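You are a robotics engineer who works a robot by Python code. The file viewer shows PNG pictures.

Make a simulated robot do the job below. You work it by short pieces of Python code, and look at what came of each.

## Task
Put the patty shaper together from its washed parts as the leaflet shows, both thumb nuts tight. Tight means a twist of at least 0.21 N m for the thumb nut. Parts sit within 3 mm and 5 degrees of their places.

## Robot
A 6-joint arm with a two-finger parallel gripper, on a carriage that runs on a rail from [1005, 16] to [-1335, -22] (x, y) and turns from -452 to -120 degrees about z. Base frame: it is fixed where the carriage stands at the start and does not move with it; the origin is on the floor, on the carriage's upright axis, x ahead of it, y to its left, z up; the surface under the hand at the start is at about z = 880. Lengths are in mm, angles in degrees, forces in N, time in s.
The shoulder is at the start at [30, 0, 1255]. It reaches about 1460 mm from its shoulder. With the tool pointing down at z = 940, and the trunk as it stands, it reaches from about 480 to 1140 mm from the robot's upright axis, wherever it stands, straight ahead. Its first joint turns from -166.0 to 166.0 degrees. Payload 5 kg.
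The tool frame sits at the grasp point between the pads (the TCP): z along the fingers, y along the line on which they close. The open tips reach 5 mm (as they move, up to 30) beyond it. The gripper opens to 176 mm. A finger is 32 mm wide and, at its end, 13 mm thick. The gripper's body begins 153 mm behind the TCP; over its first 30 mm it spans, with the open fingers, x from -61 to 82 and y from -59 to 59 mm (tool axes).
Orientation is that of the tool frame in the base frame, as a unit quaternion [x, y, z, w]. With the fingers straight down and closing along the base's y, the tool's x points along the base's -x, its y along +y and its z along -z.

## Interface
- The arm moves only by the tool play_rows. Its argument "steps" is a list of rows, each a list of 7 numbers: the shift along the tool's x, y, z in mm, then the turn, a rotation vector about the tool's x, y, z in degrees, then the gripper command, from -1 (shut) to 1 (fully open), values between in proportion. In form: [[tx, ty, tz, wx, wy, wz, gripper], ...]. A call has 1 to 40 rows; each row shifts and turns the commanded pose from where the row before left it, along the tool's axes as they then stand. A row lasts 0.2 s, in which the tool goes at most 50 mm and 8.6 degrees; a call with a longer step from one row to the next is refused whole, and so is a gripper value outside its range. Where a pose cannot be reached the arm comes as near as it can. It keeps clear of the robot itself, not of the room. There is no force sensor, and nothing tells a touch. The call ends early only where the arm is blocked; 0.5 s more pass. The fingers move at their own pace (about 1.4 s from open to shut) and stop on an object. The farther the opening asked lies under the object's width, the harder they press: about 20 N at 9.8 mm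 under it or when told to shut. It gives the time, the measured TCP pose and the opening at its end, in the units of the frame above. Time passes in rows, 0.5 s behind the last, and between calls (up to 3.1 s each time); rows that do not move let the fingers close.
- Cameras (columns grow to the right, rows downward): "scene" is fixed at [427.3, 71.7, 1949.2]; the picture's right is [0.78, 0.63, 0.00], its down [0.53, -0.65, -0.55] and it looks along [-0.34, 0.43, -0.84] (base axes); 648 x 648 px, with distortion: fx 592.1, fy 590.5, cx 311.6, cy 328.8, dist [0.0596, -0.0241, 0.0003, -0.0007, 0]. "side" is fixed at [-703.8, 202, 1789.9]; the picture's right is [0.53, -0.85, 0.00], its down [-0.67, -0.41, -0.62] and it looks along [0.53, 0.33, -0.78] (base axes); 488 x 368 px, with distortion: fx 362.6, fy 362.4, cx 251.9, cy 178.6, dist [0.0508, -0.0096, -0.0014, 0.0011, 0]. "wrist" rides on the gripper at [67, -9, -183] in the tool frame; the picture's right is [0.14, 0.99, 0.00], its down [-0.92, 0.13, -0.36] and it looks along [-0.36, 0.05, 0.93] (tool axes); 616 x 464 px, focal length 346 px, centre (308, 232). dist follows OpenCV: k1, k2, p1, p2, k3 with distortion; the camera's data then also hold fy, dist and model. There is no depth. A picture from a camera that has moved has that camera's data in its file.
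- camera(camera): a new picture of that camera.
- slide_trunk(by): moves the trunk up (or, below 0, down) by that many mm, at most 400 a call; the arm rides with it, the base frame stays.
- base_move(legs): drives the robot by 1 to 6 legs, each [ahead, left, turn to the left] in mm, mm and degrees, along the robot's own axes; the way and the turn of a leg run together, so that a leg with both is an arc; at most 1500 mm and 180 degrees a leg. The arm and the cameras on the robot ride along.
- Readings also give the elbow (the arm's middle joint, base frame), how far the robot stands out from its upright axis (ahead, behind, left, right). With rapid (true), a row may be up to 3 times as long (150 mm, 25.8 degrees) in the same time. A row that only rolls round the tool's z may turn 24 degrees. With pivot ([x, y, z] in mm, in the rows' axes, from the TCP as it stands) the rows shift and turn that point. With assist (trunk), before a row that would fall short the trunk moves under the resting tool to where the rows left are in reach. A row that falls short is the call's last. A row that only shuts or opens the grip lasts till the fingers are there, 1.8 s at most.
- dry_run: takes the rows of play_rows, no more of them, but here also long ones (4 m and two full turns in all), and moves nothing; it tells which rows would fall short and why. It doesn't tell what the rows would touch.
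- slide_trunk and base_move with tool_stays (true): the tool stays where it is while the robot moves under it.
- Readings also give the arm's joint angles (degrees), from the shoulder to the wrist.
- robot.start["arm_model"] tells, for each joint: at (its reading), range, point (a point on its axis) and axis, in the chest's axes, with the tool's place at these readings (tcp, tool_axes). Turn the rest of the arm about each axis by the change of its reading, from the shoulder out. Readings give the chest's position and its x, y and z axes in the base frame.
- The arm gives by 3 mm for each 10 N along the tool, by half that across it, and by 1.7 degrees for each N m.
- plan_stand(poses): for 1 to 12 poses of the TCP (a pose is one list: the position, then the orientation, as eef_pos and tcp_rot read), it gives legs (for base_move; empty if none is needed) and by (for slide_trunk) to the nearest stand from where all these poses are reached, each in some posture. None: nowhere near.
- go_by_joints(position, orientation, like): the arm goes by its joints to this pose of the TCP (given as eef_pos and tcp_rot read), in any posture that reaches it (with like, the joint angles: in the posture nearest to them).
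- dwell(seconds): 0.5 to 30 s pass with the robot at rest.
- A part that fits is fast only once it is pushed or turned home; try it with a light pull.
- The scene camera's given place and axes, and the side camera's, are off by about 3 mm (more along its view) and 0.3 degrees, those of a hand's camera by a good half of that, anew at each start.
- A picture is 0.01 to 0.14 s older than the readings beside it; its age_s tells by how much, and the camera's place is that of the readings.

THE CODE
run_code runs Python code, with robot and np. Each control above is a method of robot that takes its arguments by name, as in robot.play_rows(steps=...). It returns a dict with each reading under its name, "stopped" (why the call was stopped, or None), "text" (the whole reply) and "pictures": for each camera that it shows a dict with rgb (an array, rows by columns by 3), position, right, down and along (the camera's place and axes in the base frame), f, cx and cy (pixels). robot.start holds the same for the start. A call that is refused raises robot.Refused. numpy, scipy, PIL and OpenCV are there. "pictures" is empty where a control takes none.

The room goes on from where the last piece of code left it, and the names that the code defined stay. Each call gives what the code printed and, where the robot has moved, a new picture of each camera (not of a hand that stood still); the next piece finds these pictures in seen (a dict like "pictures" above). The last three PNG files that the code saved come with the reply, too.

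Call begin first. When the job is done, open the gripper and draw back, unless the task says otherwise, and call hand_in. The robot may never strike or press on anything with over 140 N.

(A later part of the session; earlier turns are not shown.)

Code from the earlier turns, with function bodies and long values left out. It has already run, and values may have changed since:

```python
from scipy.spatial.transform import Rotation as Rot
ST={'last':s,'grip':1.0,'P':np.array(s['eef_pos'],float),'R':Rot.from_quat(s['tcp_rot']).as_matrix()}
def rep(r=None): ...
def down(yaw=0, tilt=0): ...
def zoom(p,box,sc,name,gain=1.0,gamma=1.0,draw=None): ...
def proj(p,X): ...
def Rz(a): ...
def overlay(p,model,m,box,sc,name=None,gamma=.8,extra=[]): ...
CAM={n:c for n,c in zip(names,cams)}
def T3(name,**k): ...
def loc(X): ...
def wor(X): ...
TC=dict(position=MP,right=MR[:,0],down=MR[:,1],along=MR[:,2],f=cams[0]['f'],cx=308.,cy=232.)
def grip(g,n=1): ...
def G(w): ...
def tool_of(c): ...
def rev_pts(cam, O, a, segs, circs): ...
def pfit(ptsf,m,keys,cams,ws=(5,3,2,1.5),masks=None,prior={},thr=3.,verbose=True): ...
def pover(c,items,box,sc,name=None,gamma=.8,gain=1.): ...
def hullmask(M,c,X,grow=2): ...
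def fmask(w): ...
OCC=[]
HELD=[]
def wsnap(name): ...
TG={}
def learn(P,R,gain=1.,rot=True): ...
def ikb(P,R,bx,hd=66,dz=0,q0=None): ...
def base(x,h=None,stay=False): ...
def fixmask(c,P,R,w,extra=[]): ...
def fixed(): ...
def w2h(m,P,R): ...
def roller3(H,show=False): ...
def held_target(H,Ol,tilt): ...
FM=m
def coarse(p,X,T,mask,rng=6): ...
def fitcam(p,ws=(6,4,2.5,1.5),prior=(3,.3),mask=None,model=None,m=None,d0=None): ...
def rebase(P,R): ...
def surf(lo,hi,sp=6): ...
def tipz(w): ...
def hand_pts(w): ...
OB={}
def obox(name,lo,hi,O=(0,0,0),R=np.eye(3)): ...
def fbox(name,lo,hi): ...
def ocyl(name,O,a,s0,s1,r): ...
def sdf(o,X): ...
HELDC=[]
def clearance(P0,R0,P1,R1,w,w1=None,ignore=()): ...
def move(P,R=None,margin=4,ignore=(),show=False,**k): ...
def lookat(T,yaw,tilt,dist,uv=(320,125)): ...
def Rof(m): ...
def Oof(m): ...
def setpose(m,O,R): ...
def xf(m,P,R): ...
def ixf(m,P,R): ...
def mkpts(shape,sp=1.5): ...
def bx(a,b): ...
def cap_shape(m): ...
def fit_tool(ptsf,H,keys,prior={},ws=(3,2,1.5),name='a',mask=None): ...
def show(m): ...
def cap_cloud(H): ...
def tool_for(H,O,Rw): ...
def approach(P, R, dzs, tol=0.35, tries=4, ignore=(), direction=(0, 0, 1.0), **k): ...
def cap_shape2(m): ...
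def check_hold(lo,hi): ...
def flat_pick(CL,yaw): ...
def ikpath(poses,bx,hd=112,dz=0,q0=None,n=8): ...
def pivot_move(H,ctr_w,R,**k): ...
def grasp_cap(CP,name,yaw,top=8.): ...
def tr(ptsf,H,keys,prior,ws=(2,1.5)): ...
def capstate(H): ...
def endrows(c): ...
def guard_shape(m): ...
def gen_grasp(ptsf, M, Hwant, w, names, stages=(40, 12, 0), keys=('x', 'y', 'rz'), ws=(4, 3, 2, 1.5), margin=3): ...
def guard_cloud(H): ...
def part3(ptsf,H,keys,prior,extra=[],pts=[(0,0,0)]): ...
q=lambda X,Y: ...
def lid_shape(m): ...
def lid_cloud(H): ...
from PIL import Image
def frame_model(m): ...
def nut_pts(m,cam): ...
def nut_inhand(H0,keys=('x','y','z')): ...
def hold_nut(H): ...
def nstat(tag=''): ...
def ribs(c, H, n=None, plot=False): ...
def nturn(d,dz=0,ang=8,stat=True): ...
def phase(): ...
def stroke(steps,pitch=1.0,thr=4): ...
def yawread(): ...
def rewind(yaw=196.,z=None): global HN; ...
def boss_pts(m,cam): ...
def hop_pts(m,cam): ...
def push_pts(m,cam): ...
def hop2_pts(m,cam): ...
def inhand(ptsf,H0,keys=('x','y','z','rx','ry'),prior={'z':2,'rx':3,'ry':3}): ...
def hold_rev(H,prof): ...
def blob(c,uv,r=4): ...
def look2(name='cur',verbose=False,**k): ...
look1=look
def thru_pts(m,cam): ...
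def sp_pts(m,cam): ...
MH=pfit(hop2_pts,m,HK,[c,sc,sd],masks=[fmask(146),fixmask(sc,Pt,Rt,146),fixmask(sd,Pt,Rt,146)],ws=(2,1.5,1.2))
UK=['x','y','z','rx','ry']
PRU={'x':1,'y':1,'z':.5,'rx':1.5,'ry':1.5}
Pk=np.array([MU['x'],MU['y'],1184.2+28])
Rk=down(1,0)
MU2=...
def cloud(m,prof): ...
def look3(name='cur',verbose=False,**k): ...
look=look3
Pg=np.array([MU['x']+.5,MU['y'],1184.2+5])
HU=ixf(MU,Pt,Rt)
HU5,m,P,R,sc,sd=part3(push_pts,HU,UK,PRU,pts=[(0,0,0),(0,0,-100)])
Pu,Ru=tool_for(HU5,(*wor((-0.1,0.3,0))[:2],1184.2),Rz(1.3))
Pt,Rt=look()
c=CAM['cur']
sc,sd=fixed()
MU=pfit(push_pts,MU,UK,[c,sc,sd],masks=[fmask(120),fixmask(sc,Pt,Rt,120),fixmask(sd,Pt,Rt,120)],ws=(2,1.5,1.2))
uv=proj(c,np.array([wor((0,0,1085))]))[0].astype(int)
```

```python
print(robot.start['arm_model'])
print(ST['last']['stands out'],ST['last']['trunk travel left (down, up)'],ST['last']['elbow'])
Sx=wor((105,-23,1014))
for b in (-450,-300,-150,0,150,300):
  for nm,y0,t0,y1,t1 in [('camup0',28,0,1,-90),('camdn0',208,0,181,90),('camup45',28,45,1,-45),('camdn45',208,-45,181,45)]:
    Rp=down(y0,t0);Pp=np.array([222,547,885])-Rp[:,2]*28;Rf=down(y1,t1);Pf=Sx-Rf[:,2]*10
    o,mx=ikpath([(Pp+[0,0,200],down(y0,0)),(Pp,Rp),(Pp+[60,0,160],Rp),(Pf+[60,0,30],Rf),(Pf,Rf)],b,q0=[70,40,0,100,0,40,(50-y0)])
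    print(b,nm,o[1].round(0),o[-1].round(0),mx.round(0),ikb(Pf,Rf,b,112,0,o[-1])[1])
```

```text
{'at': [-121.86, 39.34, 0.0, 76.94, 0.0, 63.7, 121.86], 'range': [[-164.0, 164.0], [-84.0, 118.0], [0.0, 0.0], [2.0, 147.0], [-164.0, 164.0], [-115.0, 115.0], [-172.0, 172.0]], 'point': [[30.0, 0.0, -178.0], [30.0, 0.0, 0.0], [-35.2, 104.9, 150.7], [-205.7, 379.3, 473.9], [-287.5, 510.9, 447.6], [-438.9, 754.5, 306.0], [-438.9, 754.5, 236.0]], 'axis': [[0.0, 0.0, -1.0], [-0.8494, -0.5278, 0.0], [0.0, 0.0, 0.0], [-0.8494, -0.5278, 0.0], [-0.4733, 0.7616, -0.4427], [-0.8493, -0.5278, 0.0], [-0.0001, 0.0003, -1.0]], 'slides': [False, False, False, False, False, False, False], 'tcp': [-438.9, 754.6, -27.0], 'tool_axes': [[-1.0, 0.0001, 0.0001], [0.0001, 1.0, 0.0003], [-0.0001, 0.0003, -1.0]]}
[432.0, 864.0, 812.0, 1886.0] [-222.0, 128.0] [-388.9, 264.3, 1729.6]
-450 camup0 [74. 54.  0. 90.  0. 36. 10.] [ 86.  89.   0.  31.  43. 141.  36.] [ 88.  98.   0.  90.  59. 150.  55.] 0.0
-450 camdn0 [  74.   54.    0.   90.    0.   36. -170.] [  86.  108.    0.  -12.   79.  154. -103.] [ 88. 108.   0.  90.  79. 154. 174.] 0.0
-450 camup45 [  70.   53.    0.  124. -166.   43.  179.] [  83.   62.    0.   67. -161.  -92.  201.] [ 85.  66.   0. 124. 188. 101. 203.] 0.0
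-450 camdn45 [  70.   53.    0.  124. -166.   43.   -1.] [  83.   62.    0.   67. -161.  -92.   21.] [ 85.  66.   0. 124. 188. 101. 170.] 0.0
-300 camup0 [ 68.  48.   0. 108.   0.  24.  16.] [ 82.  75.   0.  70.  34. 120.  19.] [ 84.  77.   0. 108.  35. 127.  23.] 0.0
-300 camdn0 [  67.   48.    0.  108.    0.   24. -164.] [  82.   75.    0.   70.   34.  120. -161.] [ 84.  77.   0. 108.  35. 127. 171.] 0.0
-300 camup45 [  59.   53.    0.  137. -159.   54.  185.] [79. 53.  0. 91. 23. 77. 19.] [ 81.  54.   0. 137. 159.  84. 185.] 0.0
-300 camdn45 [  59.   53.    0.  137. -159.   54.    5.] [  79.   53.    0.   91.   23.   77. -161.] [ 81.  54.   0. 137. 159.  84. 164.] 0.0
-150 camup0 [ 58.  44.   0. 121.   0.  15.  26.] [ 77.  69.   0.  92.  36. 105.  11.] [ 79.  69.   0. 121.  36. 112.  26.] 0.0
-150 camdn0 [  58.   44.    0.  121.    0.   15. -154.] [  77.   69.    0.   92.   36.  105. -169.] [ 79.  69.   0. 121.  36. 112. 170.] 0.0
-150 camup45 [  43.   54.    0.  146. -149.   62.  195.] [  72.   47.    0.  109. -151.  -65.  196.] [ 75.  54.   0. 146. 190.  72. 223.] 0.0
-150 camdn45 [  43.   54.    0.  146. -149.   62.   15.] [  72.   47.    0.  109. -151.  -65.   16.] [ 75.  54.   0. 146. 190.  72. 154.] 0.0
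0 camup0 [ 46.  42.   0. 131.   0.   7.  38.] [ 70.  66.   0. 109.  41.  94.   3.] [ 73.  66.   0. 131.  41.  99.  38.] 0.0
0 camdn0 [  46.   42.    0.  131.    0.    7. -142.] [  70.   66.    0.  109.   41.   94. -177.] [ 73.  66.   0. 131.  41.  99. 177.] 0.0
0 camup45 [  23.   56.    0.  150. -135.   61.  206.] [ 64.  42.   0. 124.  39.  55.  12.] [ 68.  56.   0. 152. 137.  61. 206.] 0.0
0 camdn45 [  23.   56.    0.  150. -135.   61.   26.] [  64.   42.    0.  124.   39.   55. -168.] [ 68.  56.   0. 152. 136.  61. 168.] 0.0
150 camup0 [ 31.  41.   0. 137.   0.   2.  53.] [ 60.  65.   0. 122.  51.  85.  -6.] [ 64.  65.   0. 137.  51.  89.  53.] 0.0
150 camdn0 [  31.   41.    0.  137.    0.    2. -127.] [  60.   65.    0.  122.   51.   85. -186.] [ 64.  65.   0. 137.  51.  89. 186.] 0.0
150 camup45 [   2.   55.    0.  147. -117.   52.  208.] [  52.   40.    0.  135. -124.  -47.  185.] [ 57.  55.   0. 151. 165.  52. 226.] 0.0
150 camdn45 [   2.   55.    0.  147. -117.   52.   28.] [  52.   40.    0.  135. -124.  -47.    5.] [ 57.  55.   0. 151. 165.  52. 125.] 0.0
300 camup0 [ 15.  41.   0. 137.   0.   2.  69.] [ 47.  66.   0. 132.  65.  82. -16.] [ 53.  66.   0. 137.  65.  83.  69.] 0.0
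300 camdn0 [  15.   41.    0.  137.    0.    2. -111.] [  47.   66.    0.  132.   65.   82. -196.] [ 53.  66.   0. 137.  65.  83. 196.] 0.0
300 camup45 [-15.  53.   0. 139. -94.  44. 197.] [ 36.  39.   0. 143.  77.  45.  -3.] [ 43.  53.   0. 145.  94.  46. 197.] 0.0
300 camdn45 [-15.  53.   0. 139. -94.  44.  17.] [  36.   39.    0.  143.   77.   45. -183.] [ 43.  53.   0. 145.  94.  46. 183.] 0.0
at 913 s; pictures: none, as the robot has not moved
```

```python
look=look1
print(OB['rack'],OB['crank'],OB['crankh'],OB['tray'],OB['table'])
move(np.array([-30,470,1320.]),down(1,0),step=35)
base(-230)
move(np.array([300,560,1250.]),down(30,0),step=35)
move(np.array([290,580,1080.]),down(118,0),step=30,hold=2,show=True)
Pt,Rt=look('k0');learn(Pt,Rt)
Image.fromarray(CAM['k0']['rgb']).resize((1232,928),Image.LANCZOS).save('a.png');print(rep())
```

```text
('b', array([364. , 407.5, 897.5]), array([84. , 82.5, 27.5]), array([0., 0., 0.]), array([[1., 0., 0.],
       [0., 1., 0.],
       [0., 0., 1.]])) ('b', array([ 40.5,   0. , 887.5]), array([54.5, 14. , 17.5]), array([222., 547.,   0.]), array([[ 0.9, -0.5,  0. ],
       [ 0.5,  0.9,  0. ],
       [ 0. ,  0. ,  1. ]])) ('c', array([291., 588.,   0.]), array([0., 0., 1.]), 870, 955, 14) ('b', array([-15.,   0., 891.]), array([95., 75., 21.]), array([165., 775.,   0.]), array([[ 0.6, -0.8,  0. ],
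       [ 0.8,  0.6,  0. ],
       [ 0. ,  0. ,  1. ]])) ('b', array([ 45., 570., 840.]), array([515., 330.,  40.]), array([0., 0., 0.]), array([[1., 0., 0.],
       [0., 1., 0.],
       [0., 0., 1.]]))
['robot x, y, heading: [-227.5, -2.0, 112.5]', 'chest position: [-229.6, -3.7, 1253.8]']
t 917.1 pos [ 485.9  474.3 1322.5] cmd [ 485.9  474.3 1322.5] drot [0.0, 0.0, 0.0] open 120.0 q [80.7, 33.5, 0.0, 76.1, -0.1, 70.4, 30.8] stop None
clear [(73.1, 'nutR'), (74.5, 'lid'), (79.0, 'capR'), (82.0, 'postBR')]
k0 tool [290.14, 581.1, 1079.47] -cmd [0.14, 1.1, -0.53] rot-cmd [0.04, 0.01, 0.1] ([1.16, 0.07, -0.46], 71, np.float64(0.11))
t 922.6 pos [ 289.4  580.6 1079.8] cmd [ 290.  580. 1080.] drot [-0.1, 0.06, 0.15] open 120.0 q [66.1, 37.4, 0.0, 102.3, 0.0, 40.4, -71.7] stop None
None
at 923 s; pictures: scene, wrist, side, a.png
```

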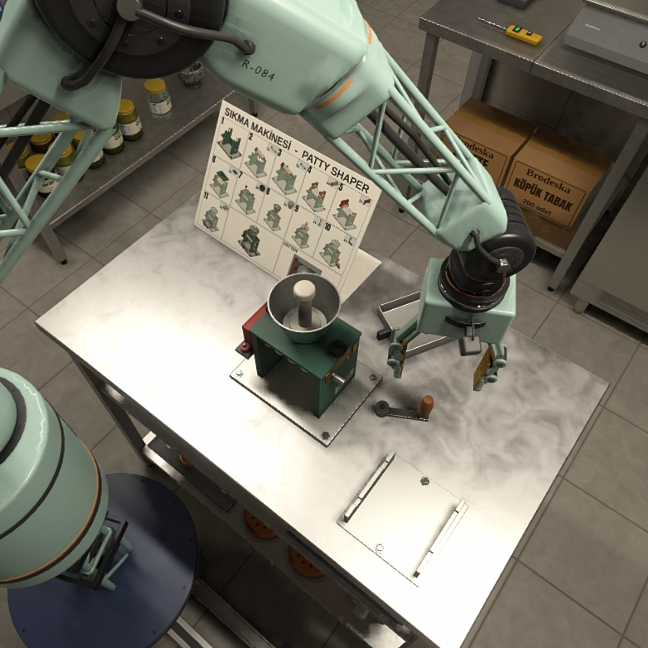

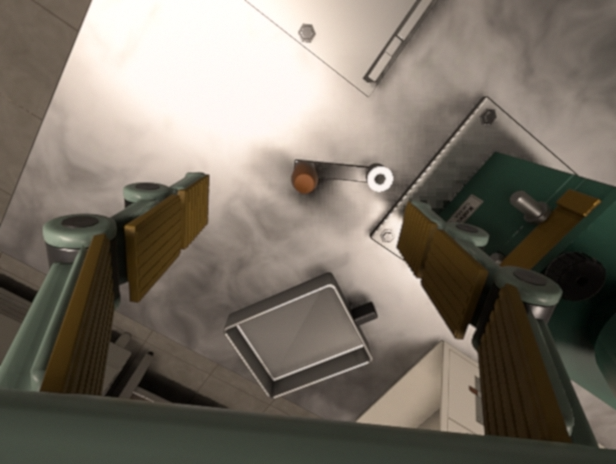

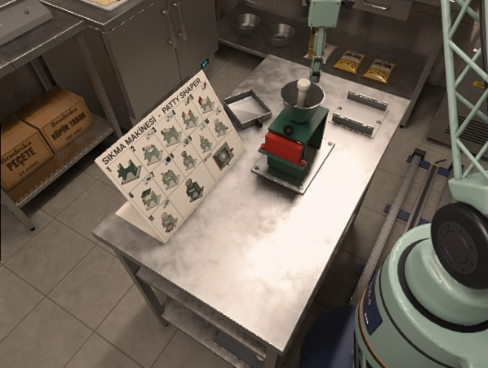

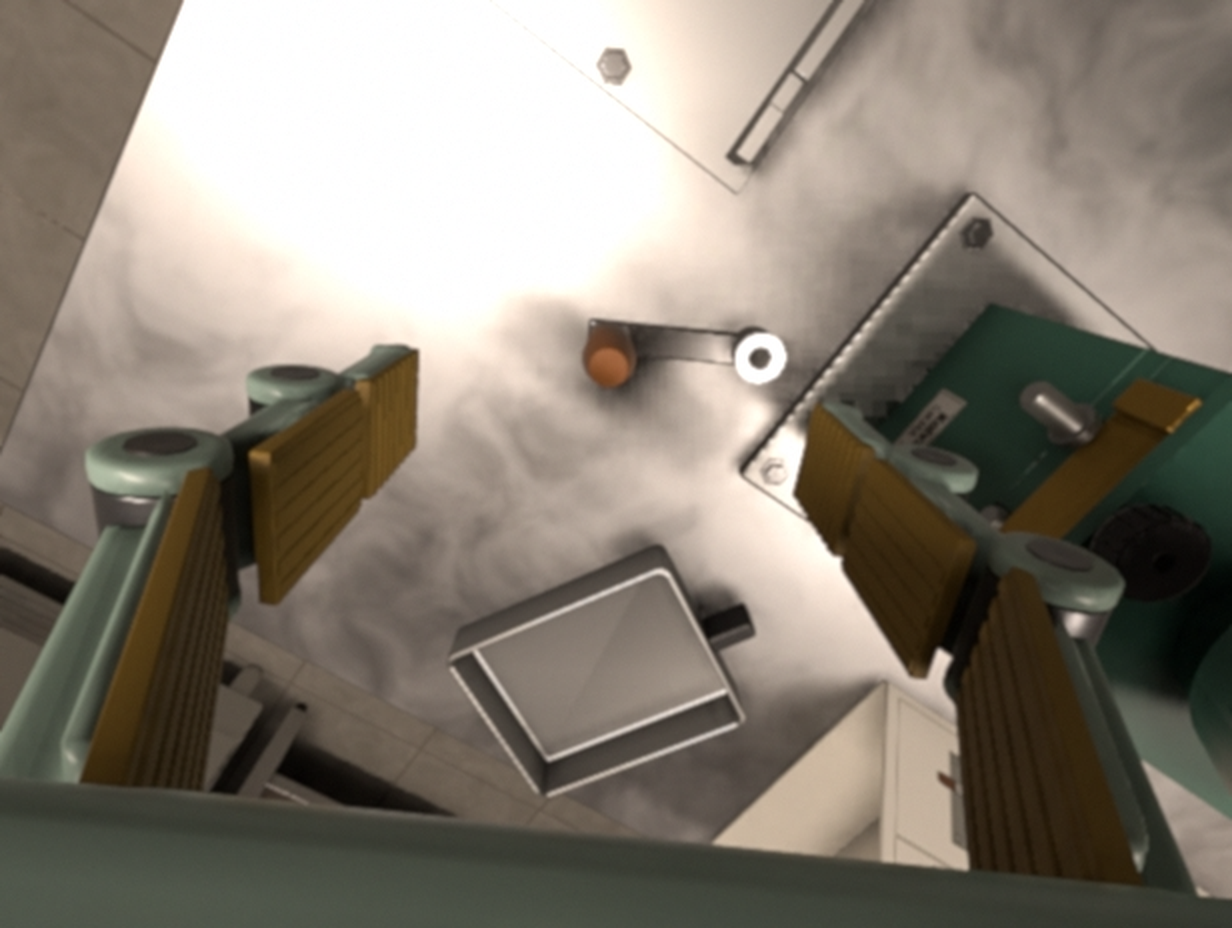

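```python
P,R=lookat((262,568,905),125,48,260,uv=(315,130))
o,mx=ikpath([(TG['P'],TG['R']),(P+[0,0,50],R),(P,R)],-228,q0=[66,37,0,102,0,40,-72]);print(P,o[-1],mx,clearance(TG['P'],TG['R'],P+[0,0,50],R,120)[:3],clearance(P+[0,0,50],R,P,R,120)[:3])
move(P+[0,0,50],R,step=30,ang=6,margin=15);move(P,R,hold=2,margin=15)
Pt,Rt=look('k1');c=CAM['k1']
Image.fromarray(c['rgb']).rotate(180).resize((1232,928),Image.LANCZOS).save('a.png')
zoom(c,(225,70,395,200),7,'b.png',gamma=.7);zoom(CAM['k0'],(280,145,405,205),9,'c.png',gamma=.9);print(rep())
```

```text
[276.6 546.6 989.8] [  86.1   50.     0.   109.8   65.    54.  -155. ] [ 86.1  50.    0.  110.1  65.   55.7 155. ] [(49.8, 'shaftF'), (58.1, 'nutR'), (60.6, 'crankh')] [(19.8, 'crankh'), (39.7, 'shaftF'), (59.0, 'crank')]
k1 tool [275.27, 546.93, 989.39] -cmd [-1.19, 1.43, -0.9] rot-cmd [0.06, -0.07, -0.09] ([1.09, -0.2, -1.22], 109, np.float64(0.17))
t 926.0 pos [275.4 544.7 989.8] cmd [276.5 545.5 990.3] drot [0.16, -0.01, 0.02] open 120.0 q [86.7, 49.9, 0.0, 109.9, 65.2, 54.0, -155.2] stop None
None
at 926 s; pictures: scene, wrist, side, a.png, b.png, c.png
```

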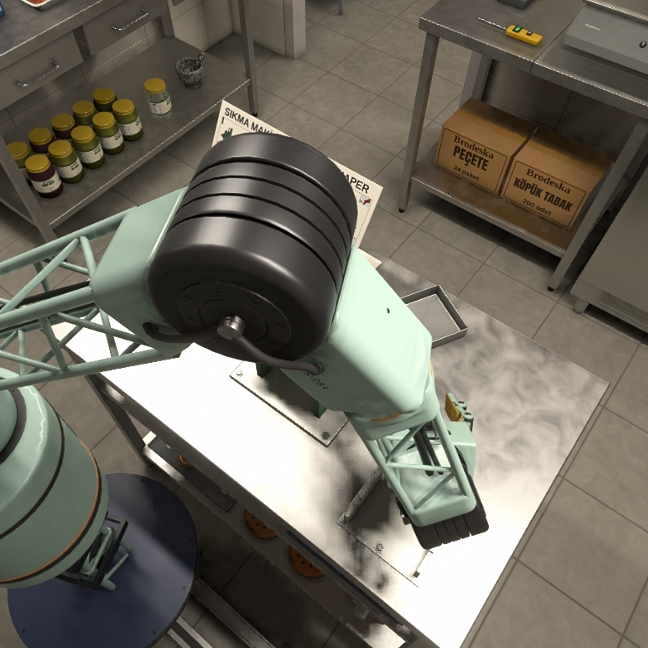

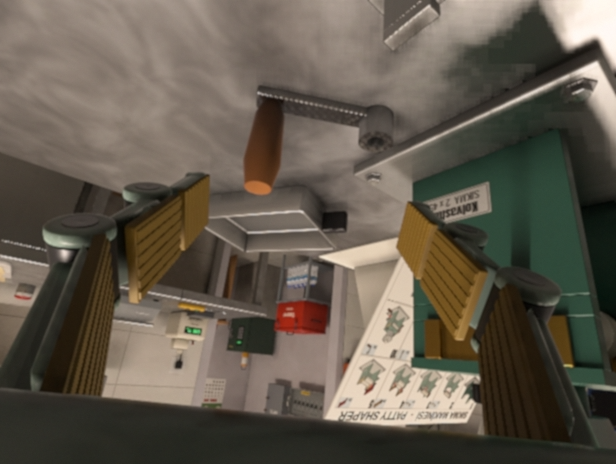

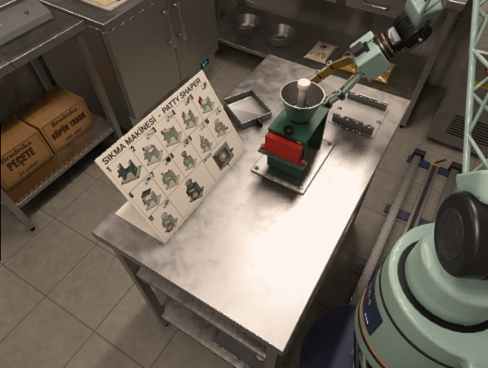

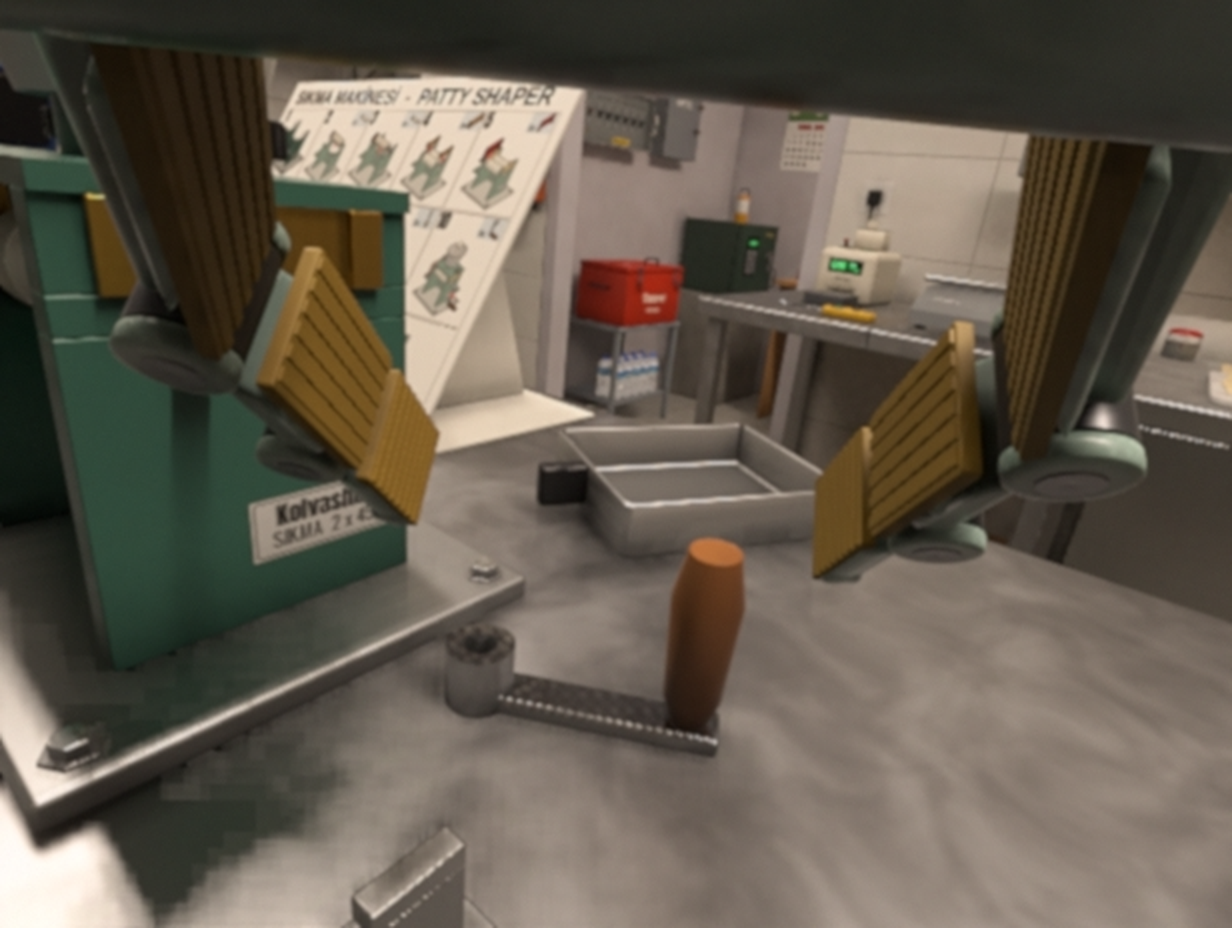

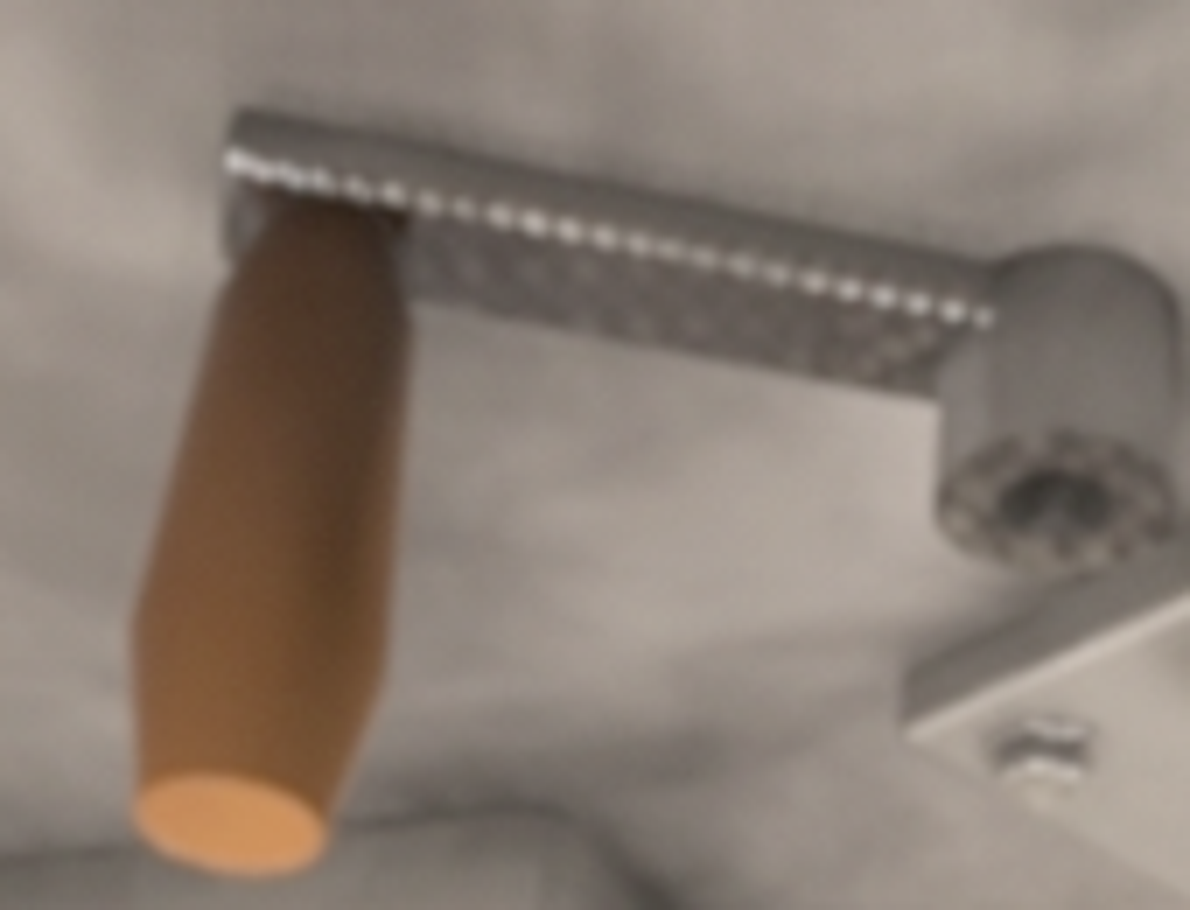

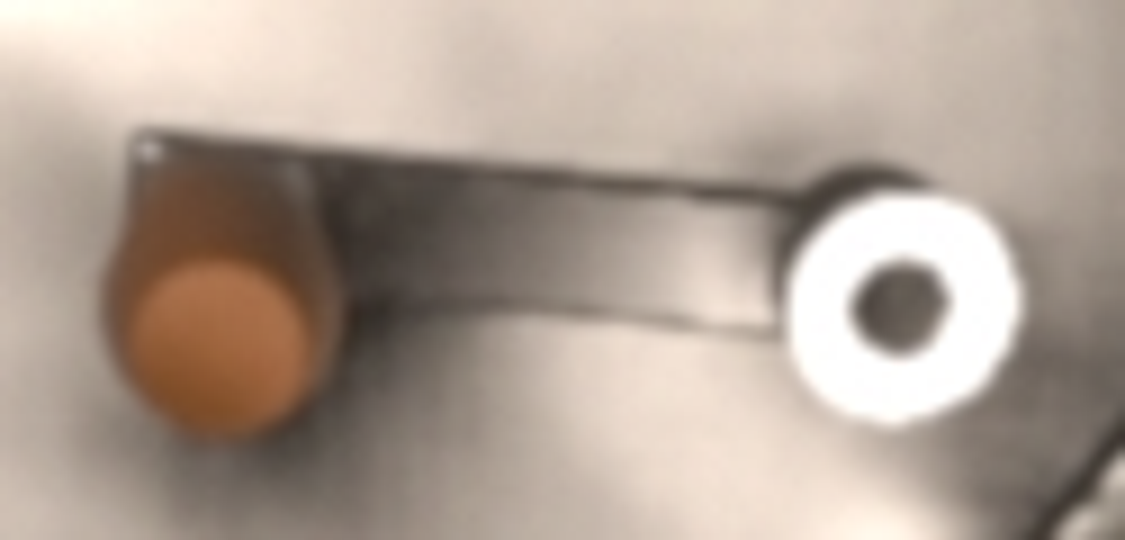

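```python
Xh=T3('hubtop',k1=(225+1055/7-.5,70+503/7-.5),k0=(280+902/9-.5,145+306/9-.5))
Xt=T3('handletop',k1=(225+230/7-.5,70+825/7-.5),k0=(280+220/9-.5,145+348/9-.5))
def crank_pts(m,cam):
    O=Oof(m);R=Rof(m);a=R[:,2];L=m['L']
    s=np.linspace(m['ta']+2,m['hh']-2,7)
    X1,T1,V1=rev_pts(cam,O,a,[(s,np.full(7,m['rh']),np.zeros(7))],[(m['hh'],m['rh'],1,40),(m['hh'],m['ri'],0,20),(0,m['rh'],-1,40)])
    C=R.T@(cam['position']-O)
    if C[2]<m['hh']+5: V1[14+40:14+60]=False
    Xl=(X1-O)@R;V1&=~((Xl[:,2]<m['ta'])&(Xl[:,0]>0)&(np.abs(Xl[:,1])<m['wa']+2))
    sg=[]
    for (z0,r0),(z1,r1),n in [((m['z1'],m['r1']),(m['z2'],m['r2']),12),((m['z2'],m['r2']),(m['zt'],m['rt']),5)]:
        t=np.linspace(.1,.9,n);sg.append((z0+(z1-z0)*t,r0+(r1-r0)*t,np.full(n,(r1-r0)/(z1-z0))))
    X2,T2,V2=rev_pts(cam,O+R[:,0]*L,a,sg,[(m['zt'],m['rt'],1,30)])
    x=np.linspace(m['rh']+4,L-14,14);X3=[];V3=[]
    for sy in(-1,1):
        for z in (0,m['ta']):
            X3.append(np.c_[x,0*x+sy*m['wa'],0*x+z]);side=C[1]*sy>m['wa']+3;up=(C[2]>m['ta']) if z else (C[2]<0)
            V3.append(np.full(14,(side!=up) and (abs(C[1]-sy*m['wa'])>.12*abs(C[2]) or up)))
    X3=np.vstack(X3)@R.T+O;V3=np.concatenate(V3)
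    X=np.vstack([X1,X2,X3]);T=np.vstack([T1,T2,np.tile(R[:,0],(len(X3),1))]);V=np.r_[V1,V2,V3]
    # hide what lies behind the handle or the hub
    Xl=(X-O)@R;n1,n2=len(X1),len(X1)+len(X2)
    for cx,r,zs,own in [(L,m['r2']+1,np.arange(15,m['zt'],4),slice(n1,n2)),(0,m['rh']+.5,np.arange(2,m['hh'],4),slice(0,n1))]:
        D=C-Xl;D/=np.linalg.norm(D,axis=1)[:,None];hid=np.zeros(len(X),bool)
        for t in np.arange(2,110,3.):
            Y=Xl+D*t;hid|=(np.hypot(Y[:,0]-cx,Y[:,1])<r)&(Y[:,2]>0)&(Y[:,2]<zs[-1]+3)
        hid[own]=False;V&=~hid
    return X,T,V
d=Xt-Xh;ya=np.degrees(np.arctan2(d[1],d[0]));print(np.hypot(*d[:2]),ya)
CK=setpose(dict(rh=13.5,hh=Xh[2]-878,ri=6.2,L=np.hypot(*d[:2]),wa=8.5,ta=6,z1=18,r1=9.8,z2=Xt[2]-878-17,r2=12,zt=Xt[2]-878,rt=9),(Xh[0],Xh[1],878),Rz(ya))
CK=pfit(crank_pts,CK,['x','y','z','rz','rh','hh','ri','L','wa','ta','r1','z2','r2','zt','rt'],[CAM['k0'],CAM['k1']],ws=(3,2,1.5,1.2),prior={'z2':2,'ta':1})
pover(CAM['k1'],[(crank_pts,CK)],(225,70,405,200),7,'b.png',gamma=.7);pover(CAM['k0'],[(crank_pts,CK)],(280,145,405,205),9,'c.png',gamma=.9)
```

```text
hubtop [220.7 546.3 903.3] local [164.2  32.3 903.3] [[-0.1, -0.0], [0.0, -0.0]]
handletop [289.3 586.5 957.4] local [233.5  71.3 957.4] [[-0.3, -0.1], [0.2, 0.0]]
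79.55376478155459 30.338378563651037
{'x': 219.32, 'y': 546.68, 'z': 880.27, 'rz': -0.13, 'rh': 13.12, 'hh': 23.13, 'ri': 5.92, 'L': 80.16, 'wa': 8.6, 'ta': 6.19, 'r1': 10.12, 'z2': 59.17, 'r2': 12.34, 'zt': 77.38, 'rt': 8.92} n 291 med 0.23
at 926 s; pictures: b.png, c.png
```

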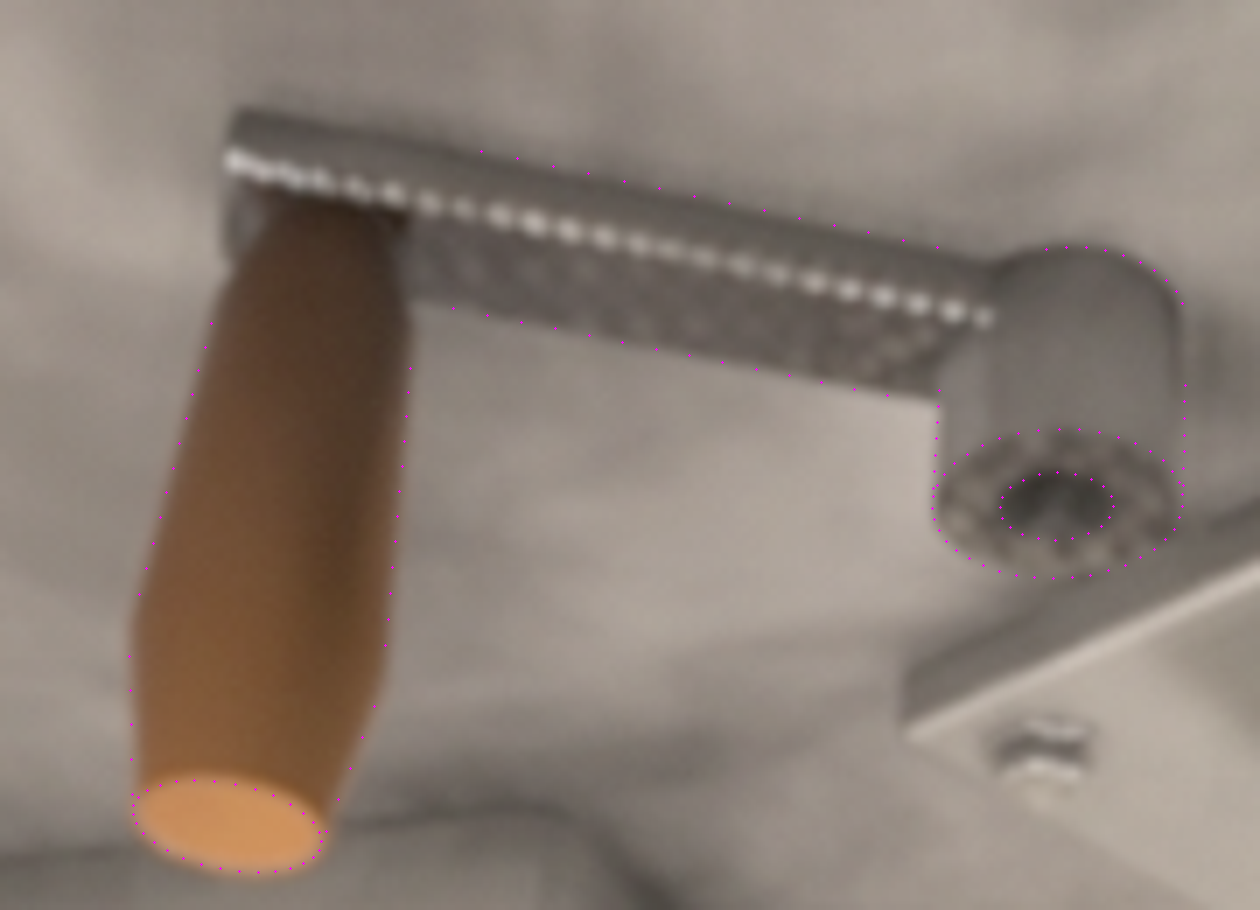

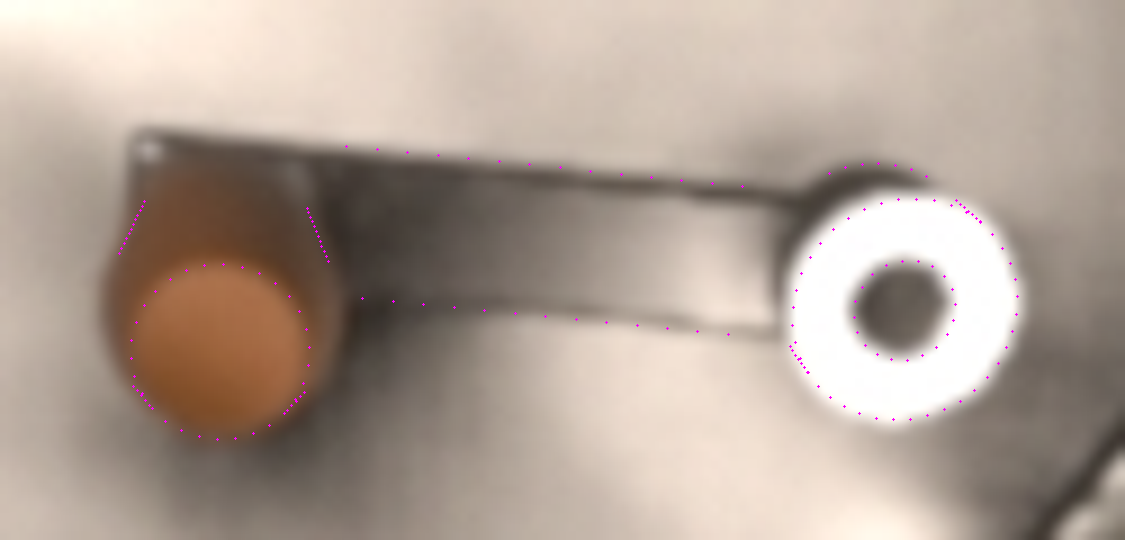

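```python
Xf=Rz(FM['yaw'])[:,0];Yf=Rz(FM['yaw'])[:,1];Zf=np.array([0,0,1.])
Rc_=np.c_[np.cross(Zf,-Xf),Zf,-Xf]
CK=setpose(CK,Oof(CK),Rof(CK))
obox('crank',(-13.5,-9,870),(89,9,886.8),(CK['x'],CK['y'],0),Rof(CK));ocyl('crankhub',(CK['x'],CK['y'],0),(0,0,1),870,903.6,13.3);ocyl('crankh',(Oof(CK)+Rof(CK)[:,0]*80)*[1,1,0],(0,0,1),870,958,12.5)
for b in (-150,-100,-50):
    Pf=wor((105+40,-23,1014))
    o,mx=ikpath([(np.array([290,560,1120.]),down(120,0)),(wor((200,-23,1080)),Rc_),(Pf+Xf*30,Rc_),(Pf-Xf*30,Rc_)],b,q0=[66,37,0,102,0,40,-72]);print(b,[x.round(0) for x in o],mx.round(0))
print(clearance(Pf+Xf*30,Rc_,Pf-Xf*30,Rc_,40)[:5])
move(TG['P']+[0,0,90],step=30)
move(np.array([300,560,1150.]),down(120,0),step=30,ang=6,g=G(44))
base(-80)
```

```text
-150 [array([ 62.,  31.,   0., 111.,   0.,  39., -70.]), array([ 80.,  67.,   0.,  83.,  35., 115., -74.]), array([ 79.,  71.,   0.,  84.,  34., 111., -76.]), array([ 77.,  69.,   0.,  92.,  36., 105., -79.])] [ 80.  71.   0. 111.  36. 115.  79.]
-100 [array([ 59.,  29.,   0., 115.,   0.,  37., -67.]), array([ 78.,  65.,   0.,  90.,  35., 111., -76.]), array([ 77.,  69.,   0.,  91.,  35., 106., -79.]), array([ 75.,  68.,   0.,  98.,  37., 101., -82.])] [ 78.  69.   0. 115.  37. 111.  82.]
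-50 [array([ 55.,  27.,   0., 118.,   0.,  35., -63.]), array([ 76.,  63.,   0.,  97.,  37., 106., -78.]), array([ 75.,  68.,   0.,  97.,  37., 102., -81.]), array([ 72.,  67.,   0., 104.,  39.,  97., -84.])] [ 76.  68.   0. 118.  39. 106.  84.]
[(2.8, 'capR'), (2.8, 'lid'), (6.3, 'postFR'), (6.3, 'wallR'), (8.5, 'nutR')]
['robot x, y, heading: [-81.9, -2.3, 112.5]', 'chest position: [-79.7, -1.5, 1254.9]']
t 930.9 pos [ 447.8  559.1 1149.8] cmd [ 447.8  559.1 1149.8] drot [0.0, 0.0, 0.0] open 43.6 q [67.7, 32.7, 0.0, 101.3, -0.1, 46.0, -74.9] stop None
at 931 s; pictures: scene, wrist, side
```

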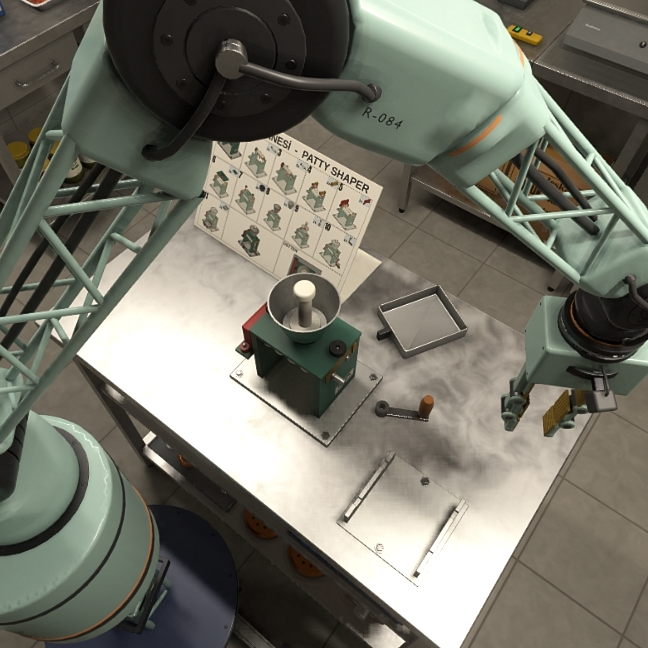

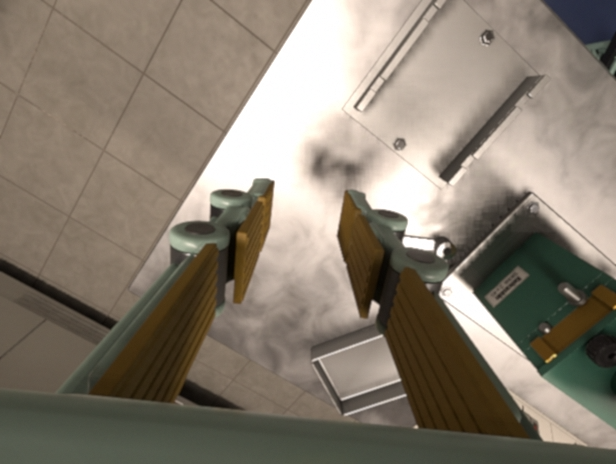

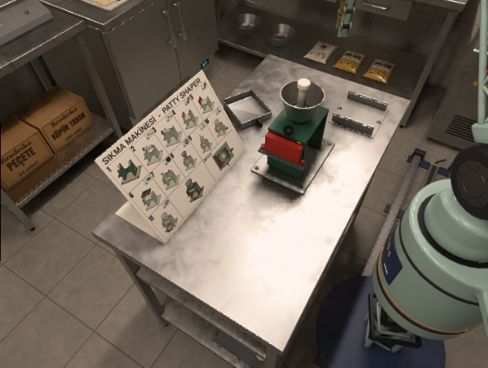

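```python
move(wor((200,-23,1110)),Rc_,step=25,ang=6,margin=20,show=True)
move(wor((170,-23,1060)),Rc_,step=20,hold=2,margin=20,show=True)
Pt,Rt=look('s0');print(rep())
overlay(CAM['s0'],frame_model,FM,(130,0,490,360),3,'a.png')
```

```text
clear [(83.4, 'nutR'), (84.3, 'shaftF'), (89.4, 'lid')]
clear [(34.5, 'shaftF'), (54.0, 'nutR'), (57.7, 'capR'), (58.5, 'lid')]
s0 tool [227.86, 492.09, 1059.5] -cmd [0.37, 0.98, -0.5] rot-cmd [-0.0, 0.02, 0.2] ([0.75, 0.7, -0.54], 223, np.float64(0.28))
t 935.7 pos [ 227.8  490.2 1060.7] cmd [ 227.5  491.1 1060. ] drot [-0.0, 0.23, 0.15] open 43.6 q [76.6, 65.0, 0.0, 95.9, 36.3, 105.8, -78.9] stop None
None
at 936 s; pictures: scene, wrist, side, a.png
```

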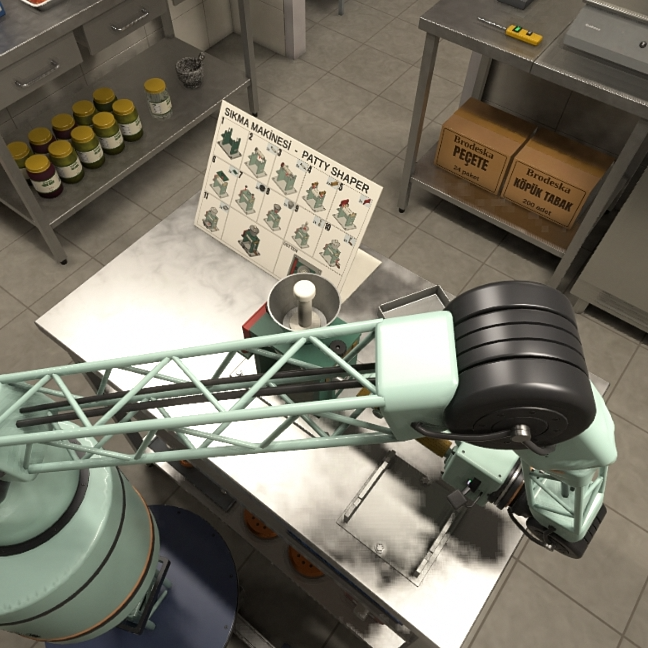

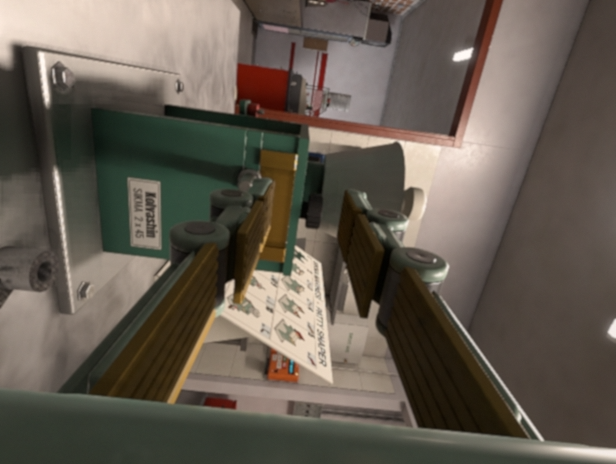

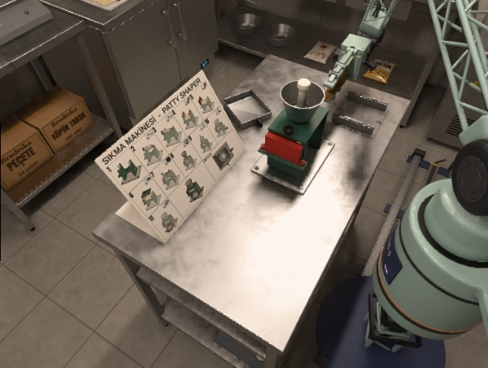

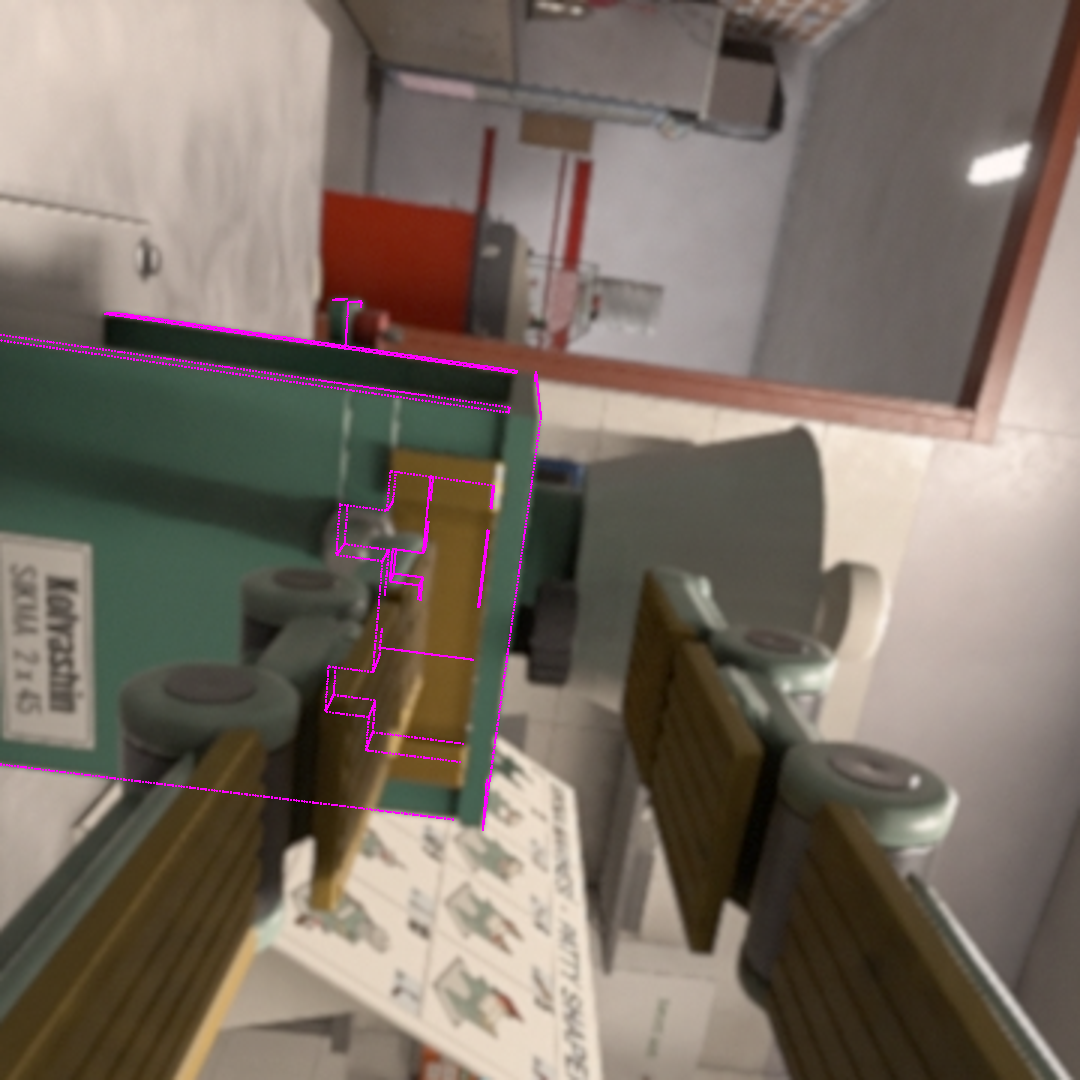

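```python
learn(Pt,Rt)
move(wor((160,-23,1014)),Rc_,step=12,hold=2,margin=15,show=True)
Pt,Rt=look('s1');print(rep())
zoom(CAM['s1'],(255,130,365,240),9,'a.png',gamma=.6)
sc,sd=fixed();zoom(sd,(290,20,440,160),6,'b.png')
move(wor((150,10,1014)),Rc_,step=12,hold=2,margin=10,g=G(80))
Pt,Rt=look('s2');zoom(CAM['s2'],(245,90,375,220),8,'c.png',gamma=.6)
```

```text
clear [(19.0, 'rack'), (27.1, 'shaftF'), (44.1, 'nutR'), (47.7, 'capR')]
s1 tool [219.01, 491.15, 1014.66] -cmd [1.89, 1.2, 0.16] rot-cmd [0.15, -0.12, 0.31] ([2.0, 1.16, -0.68], 225, np.float64(0.41))
t 937.1 pos [ 217.4  490.  1014.9] cmd [ 217.1  490.  1014.5] drot [0.05, 0.08, 0.29] open 43.6 q [76.2, 68.3, 0.0, 95.3, 36.3, 103.4, -80.5] stop None
None
s2 tool [207.04, 523.8, 1012.98] -cmd [0.48, 1.03, -1.52] rot-cmd [0.05, -0.18, 0.29] ([0.61, -0.18, -3.39], 190, np.float64(0.22))
at 938 s; pictures: scene, wrist, side, a.png, b.png, c.png
```

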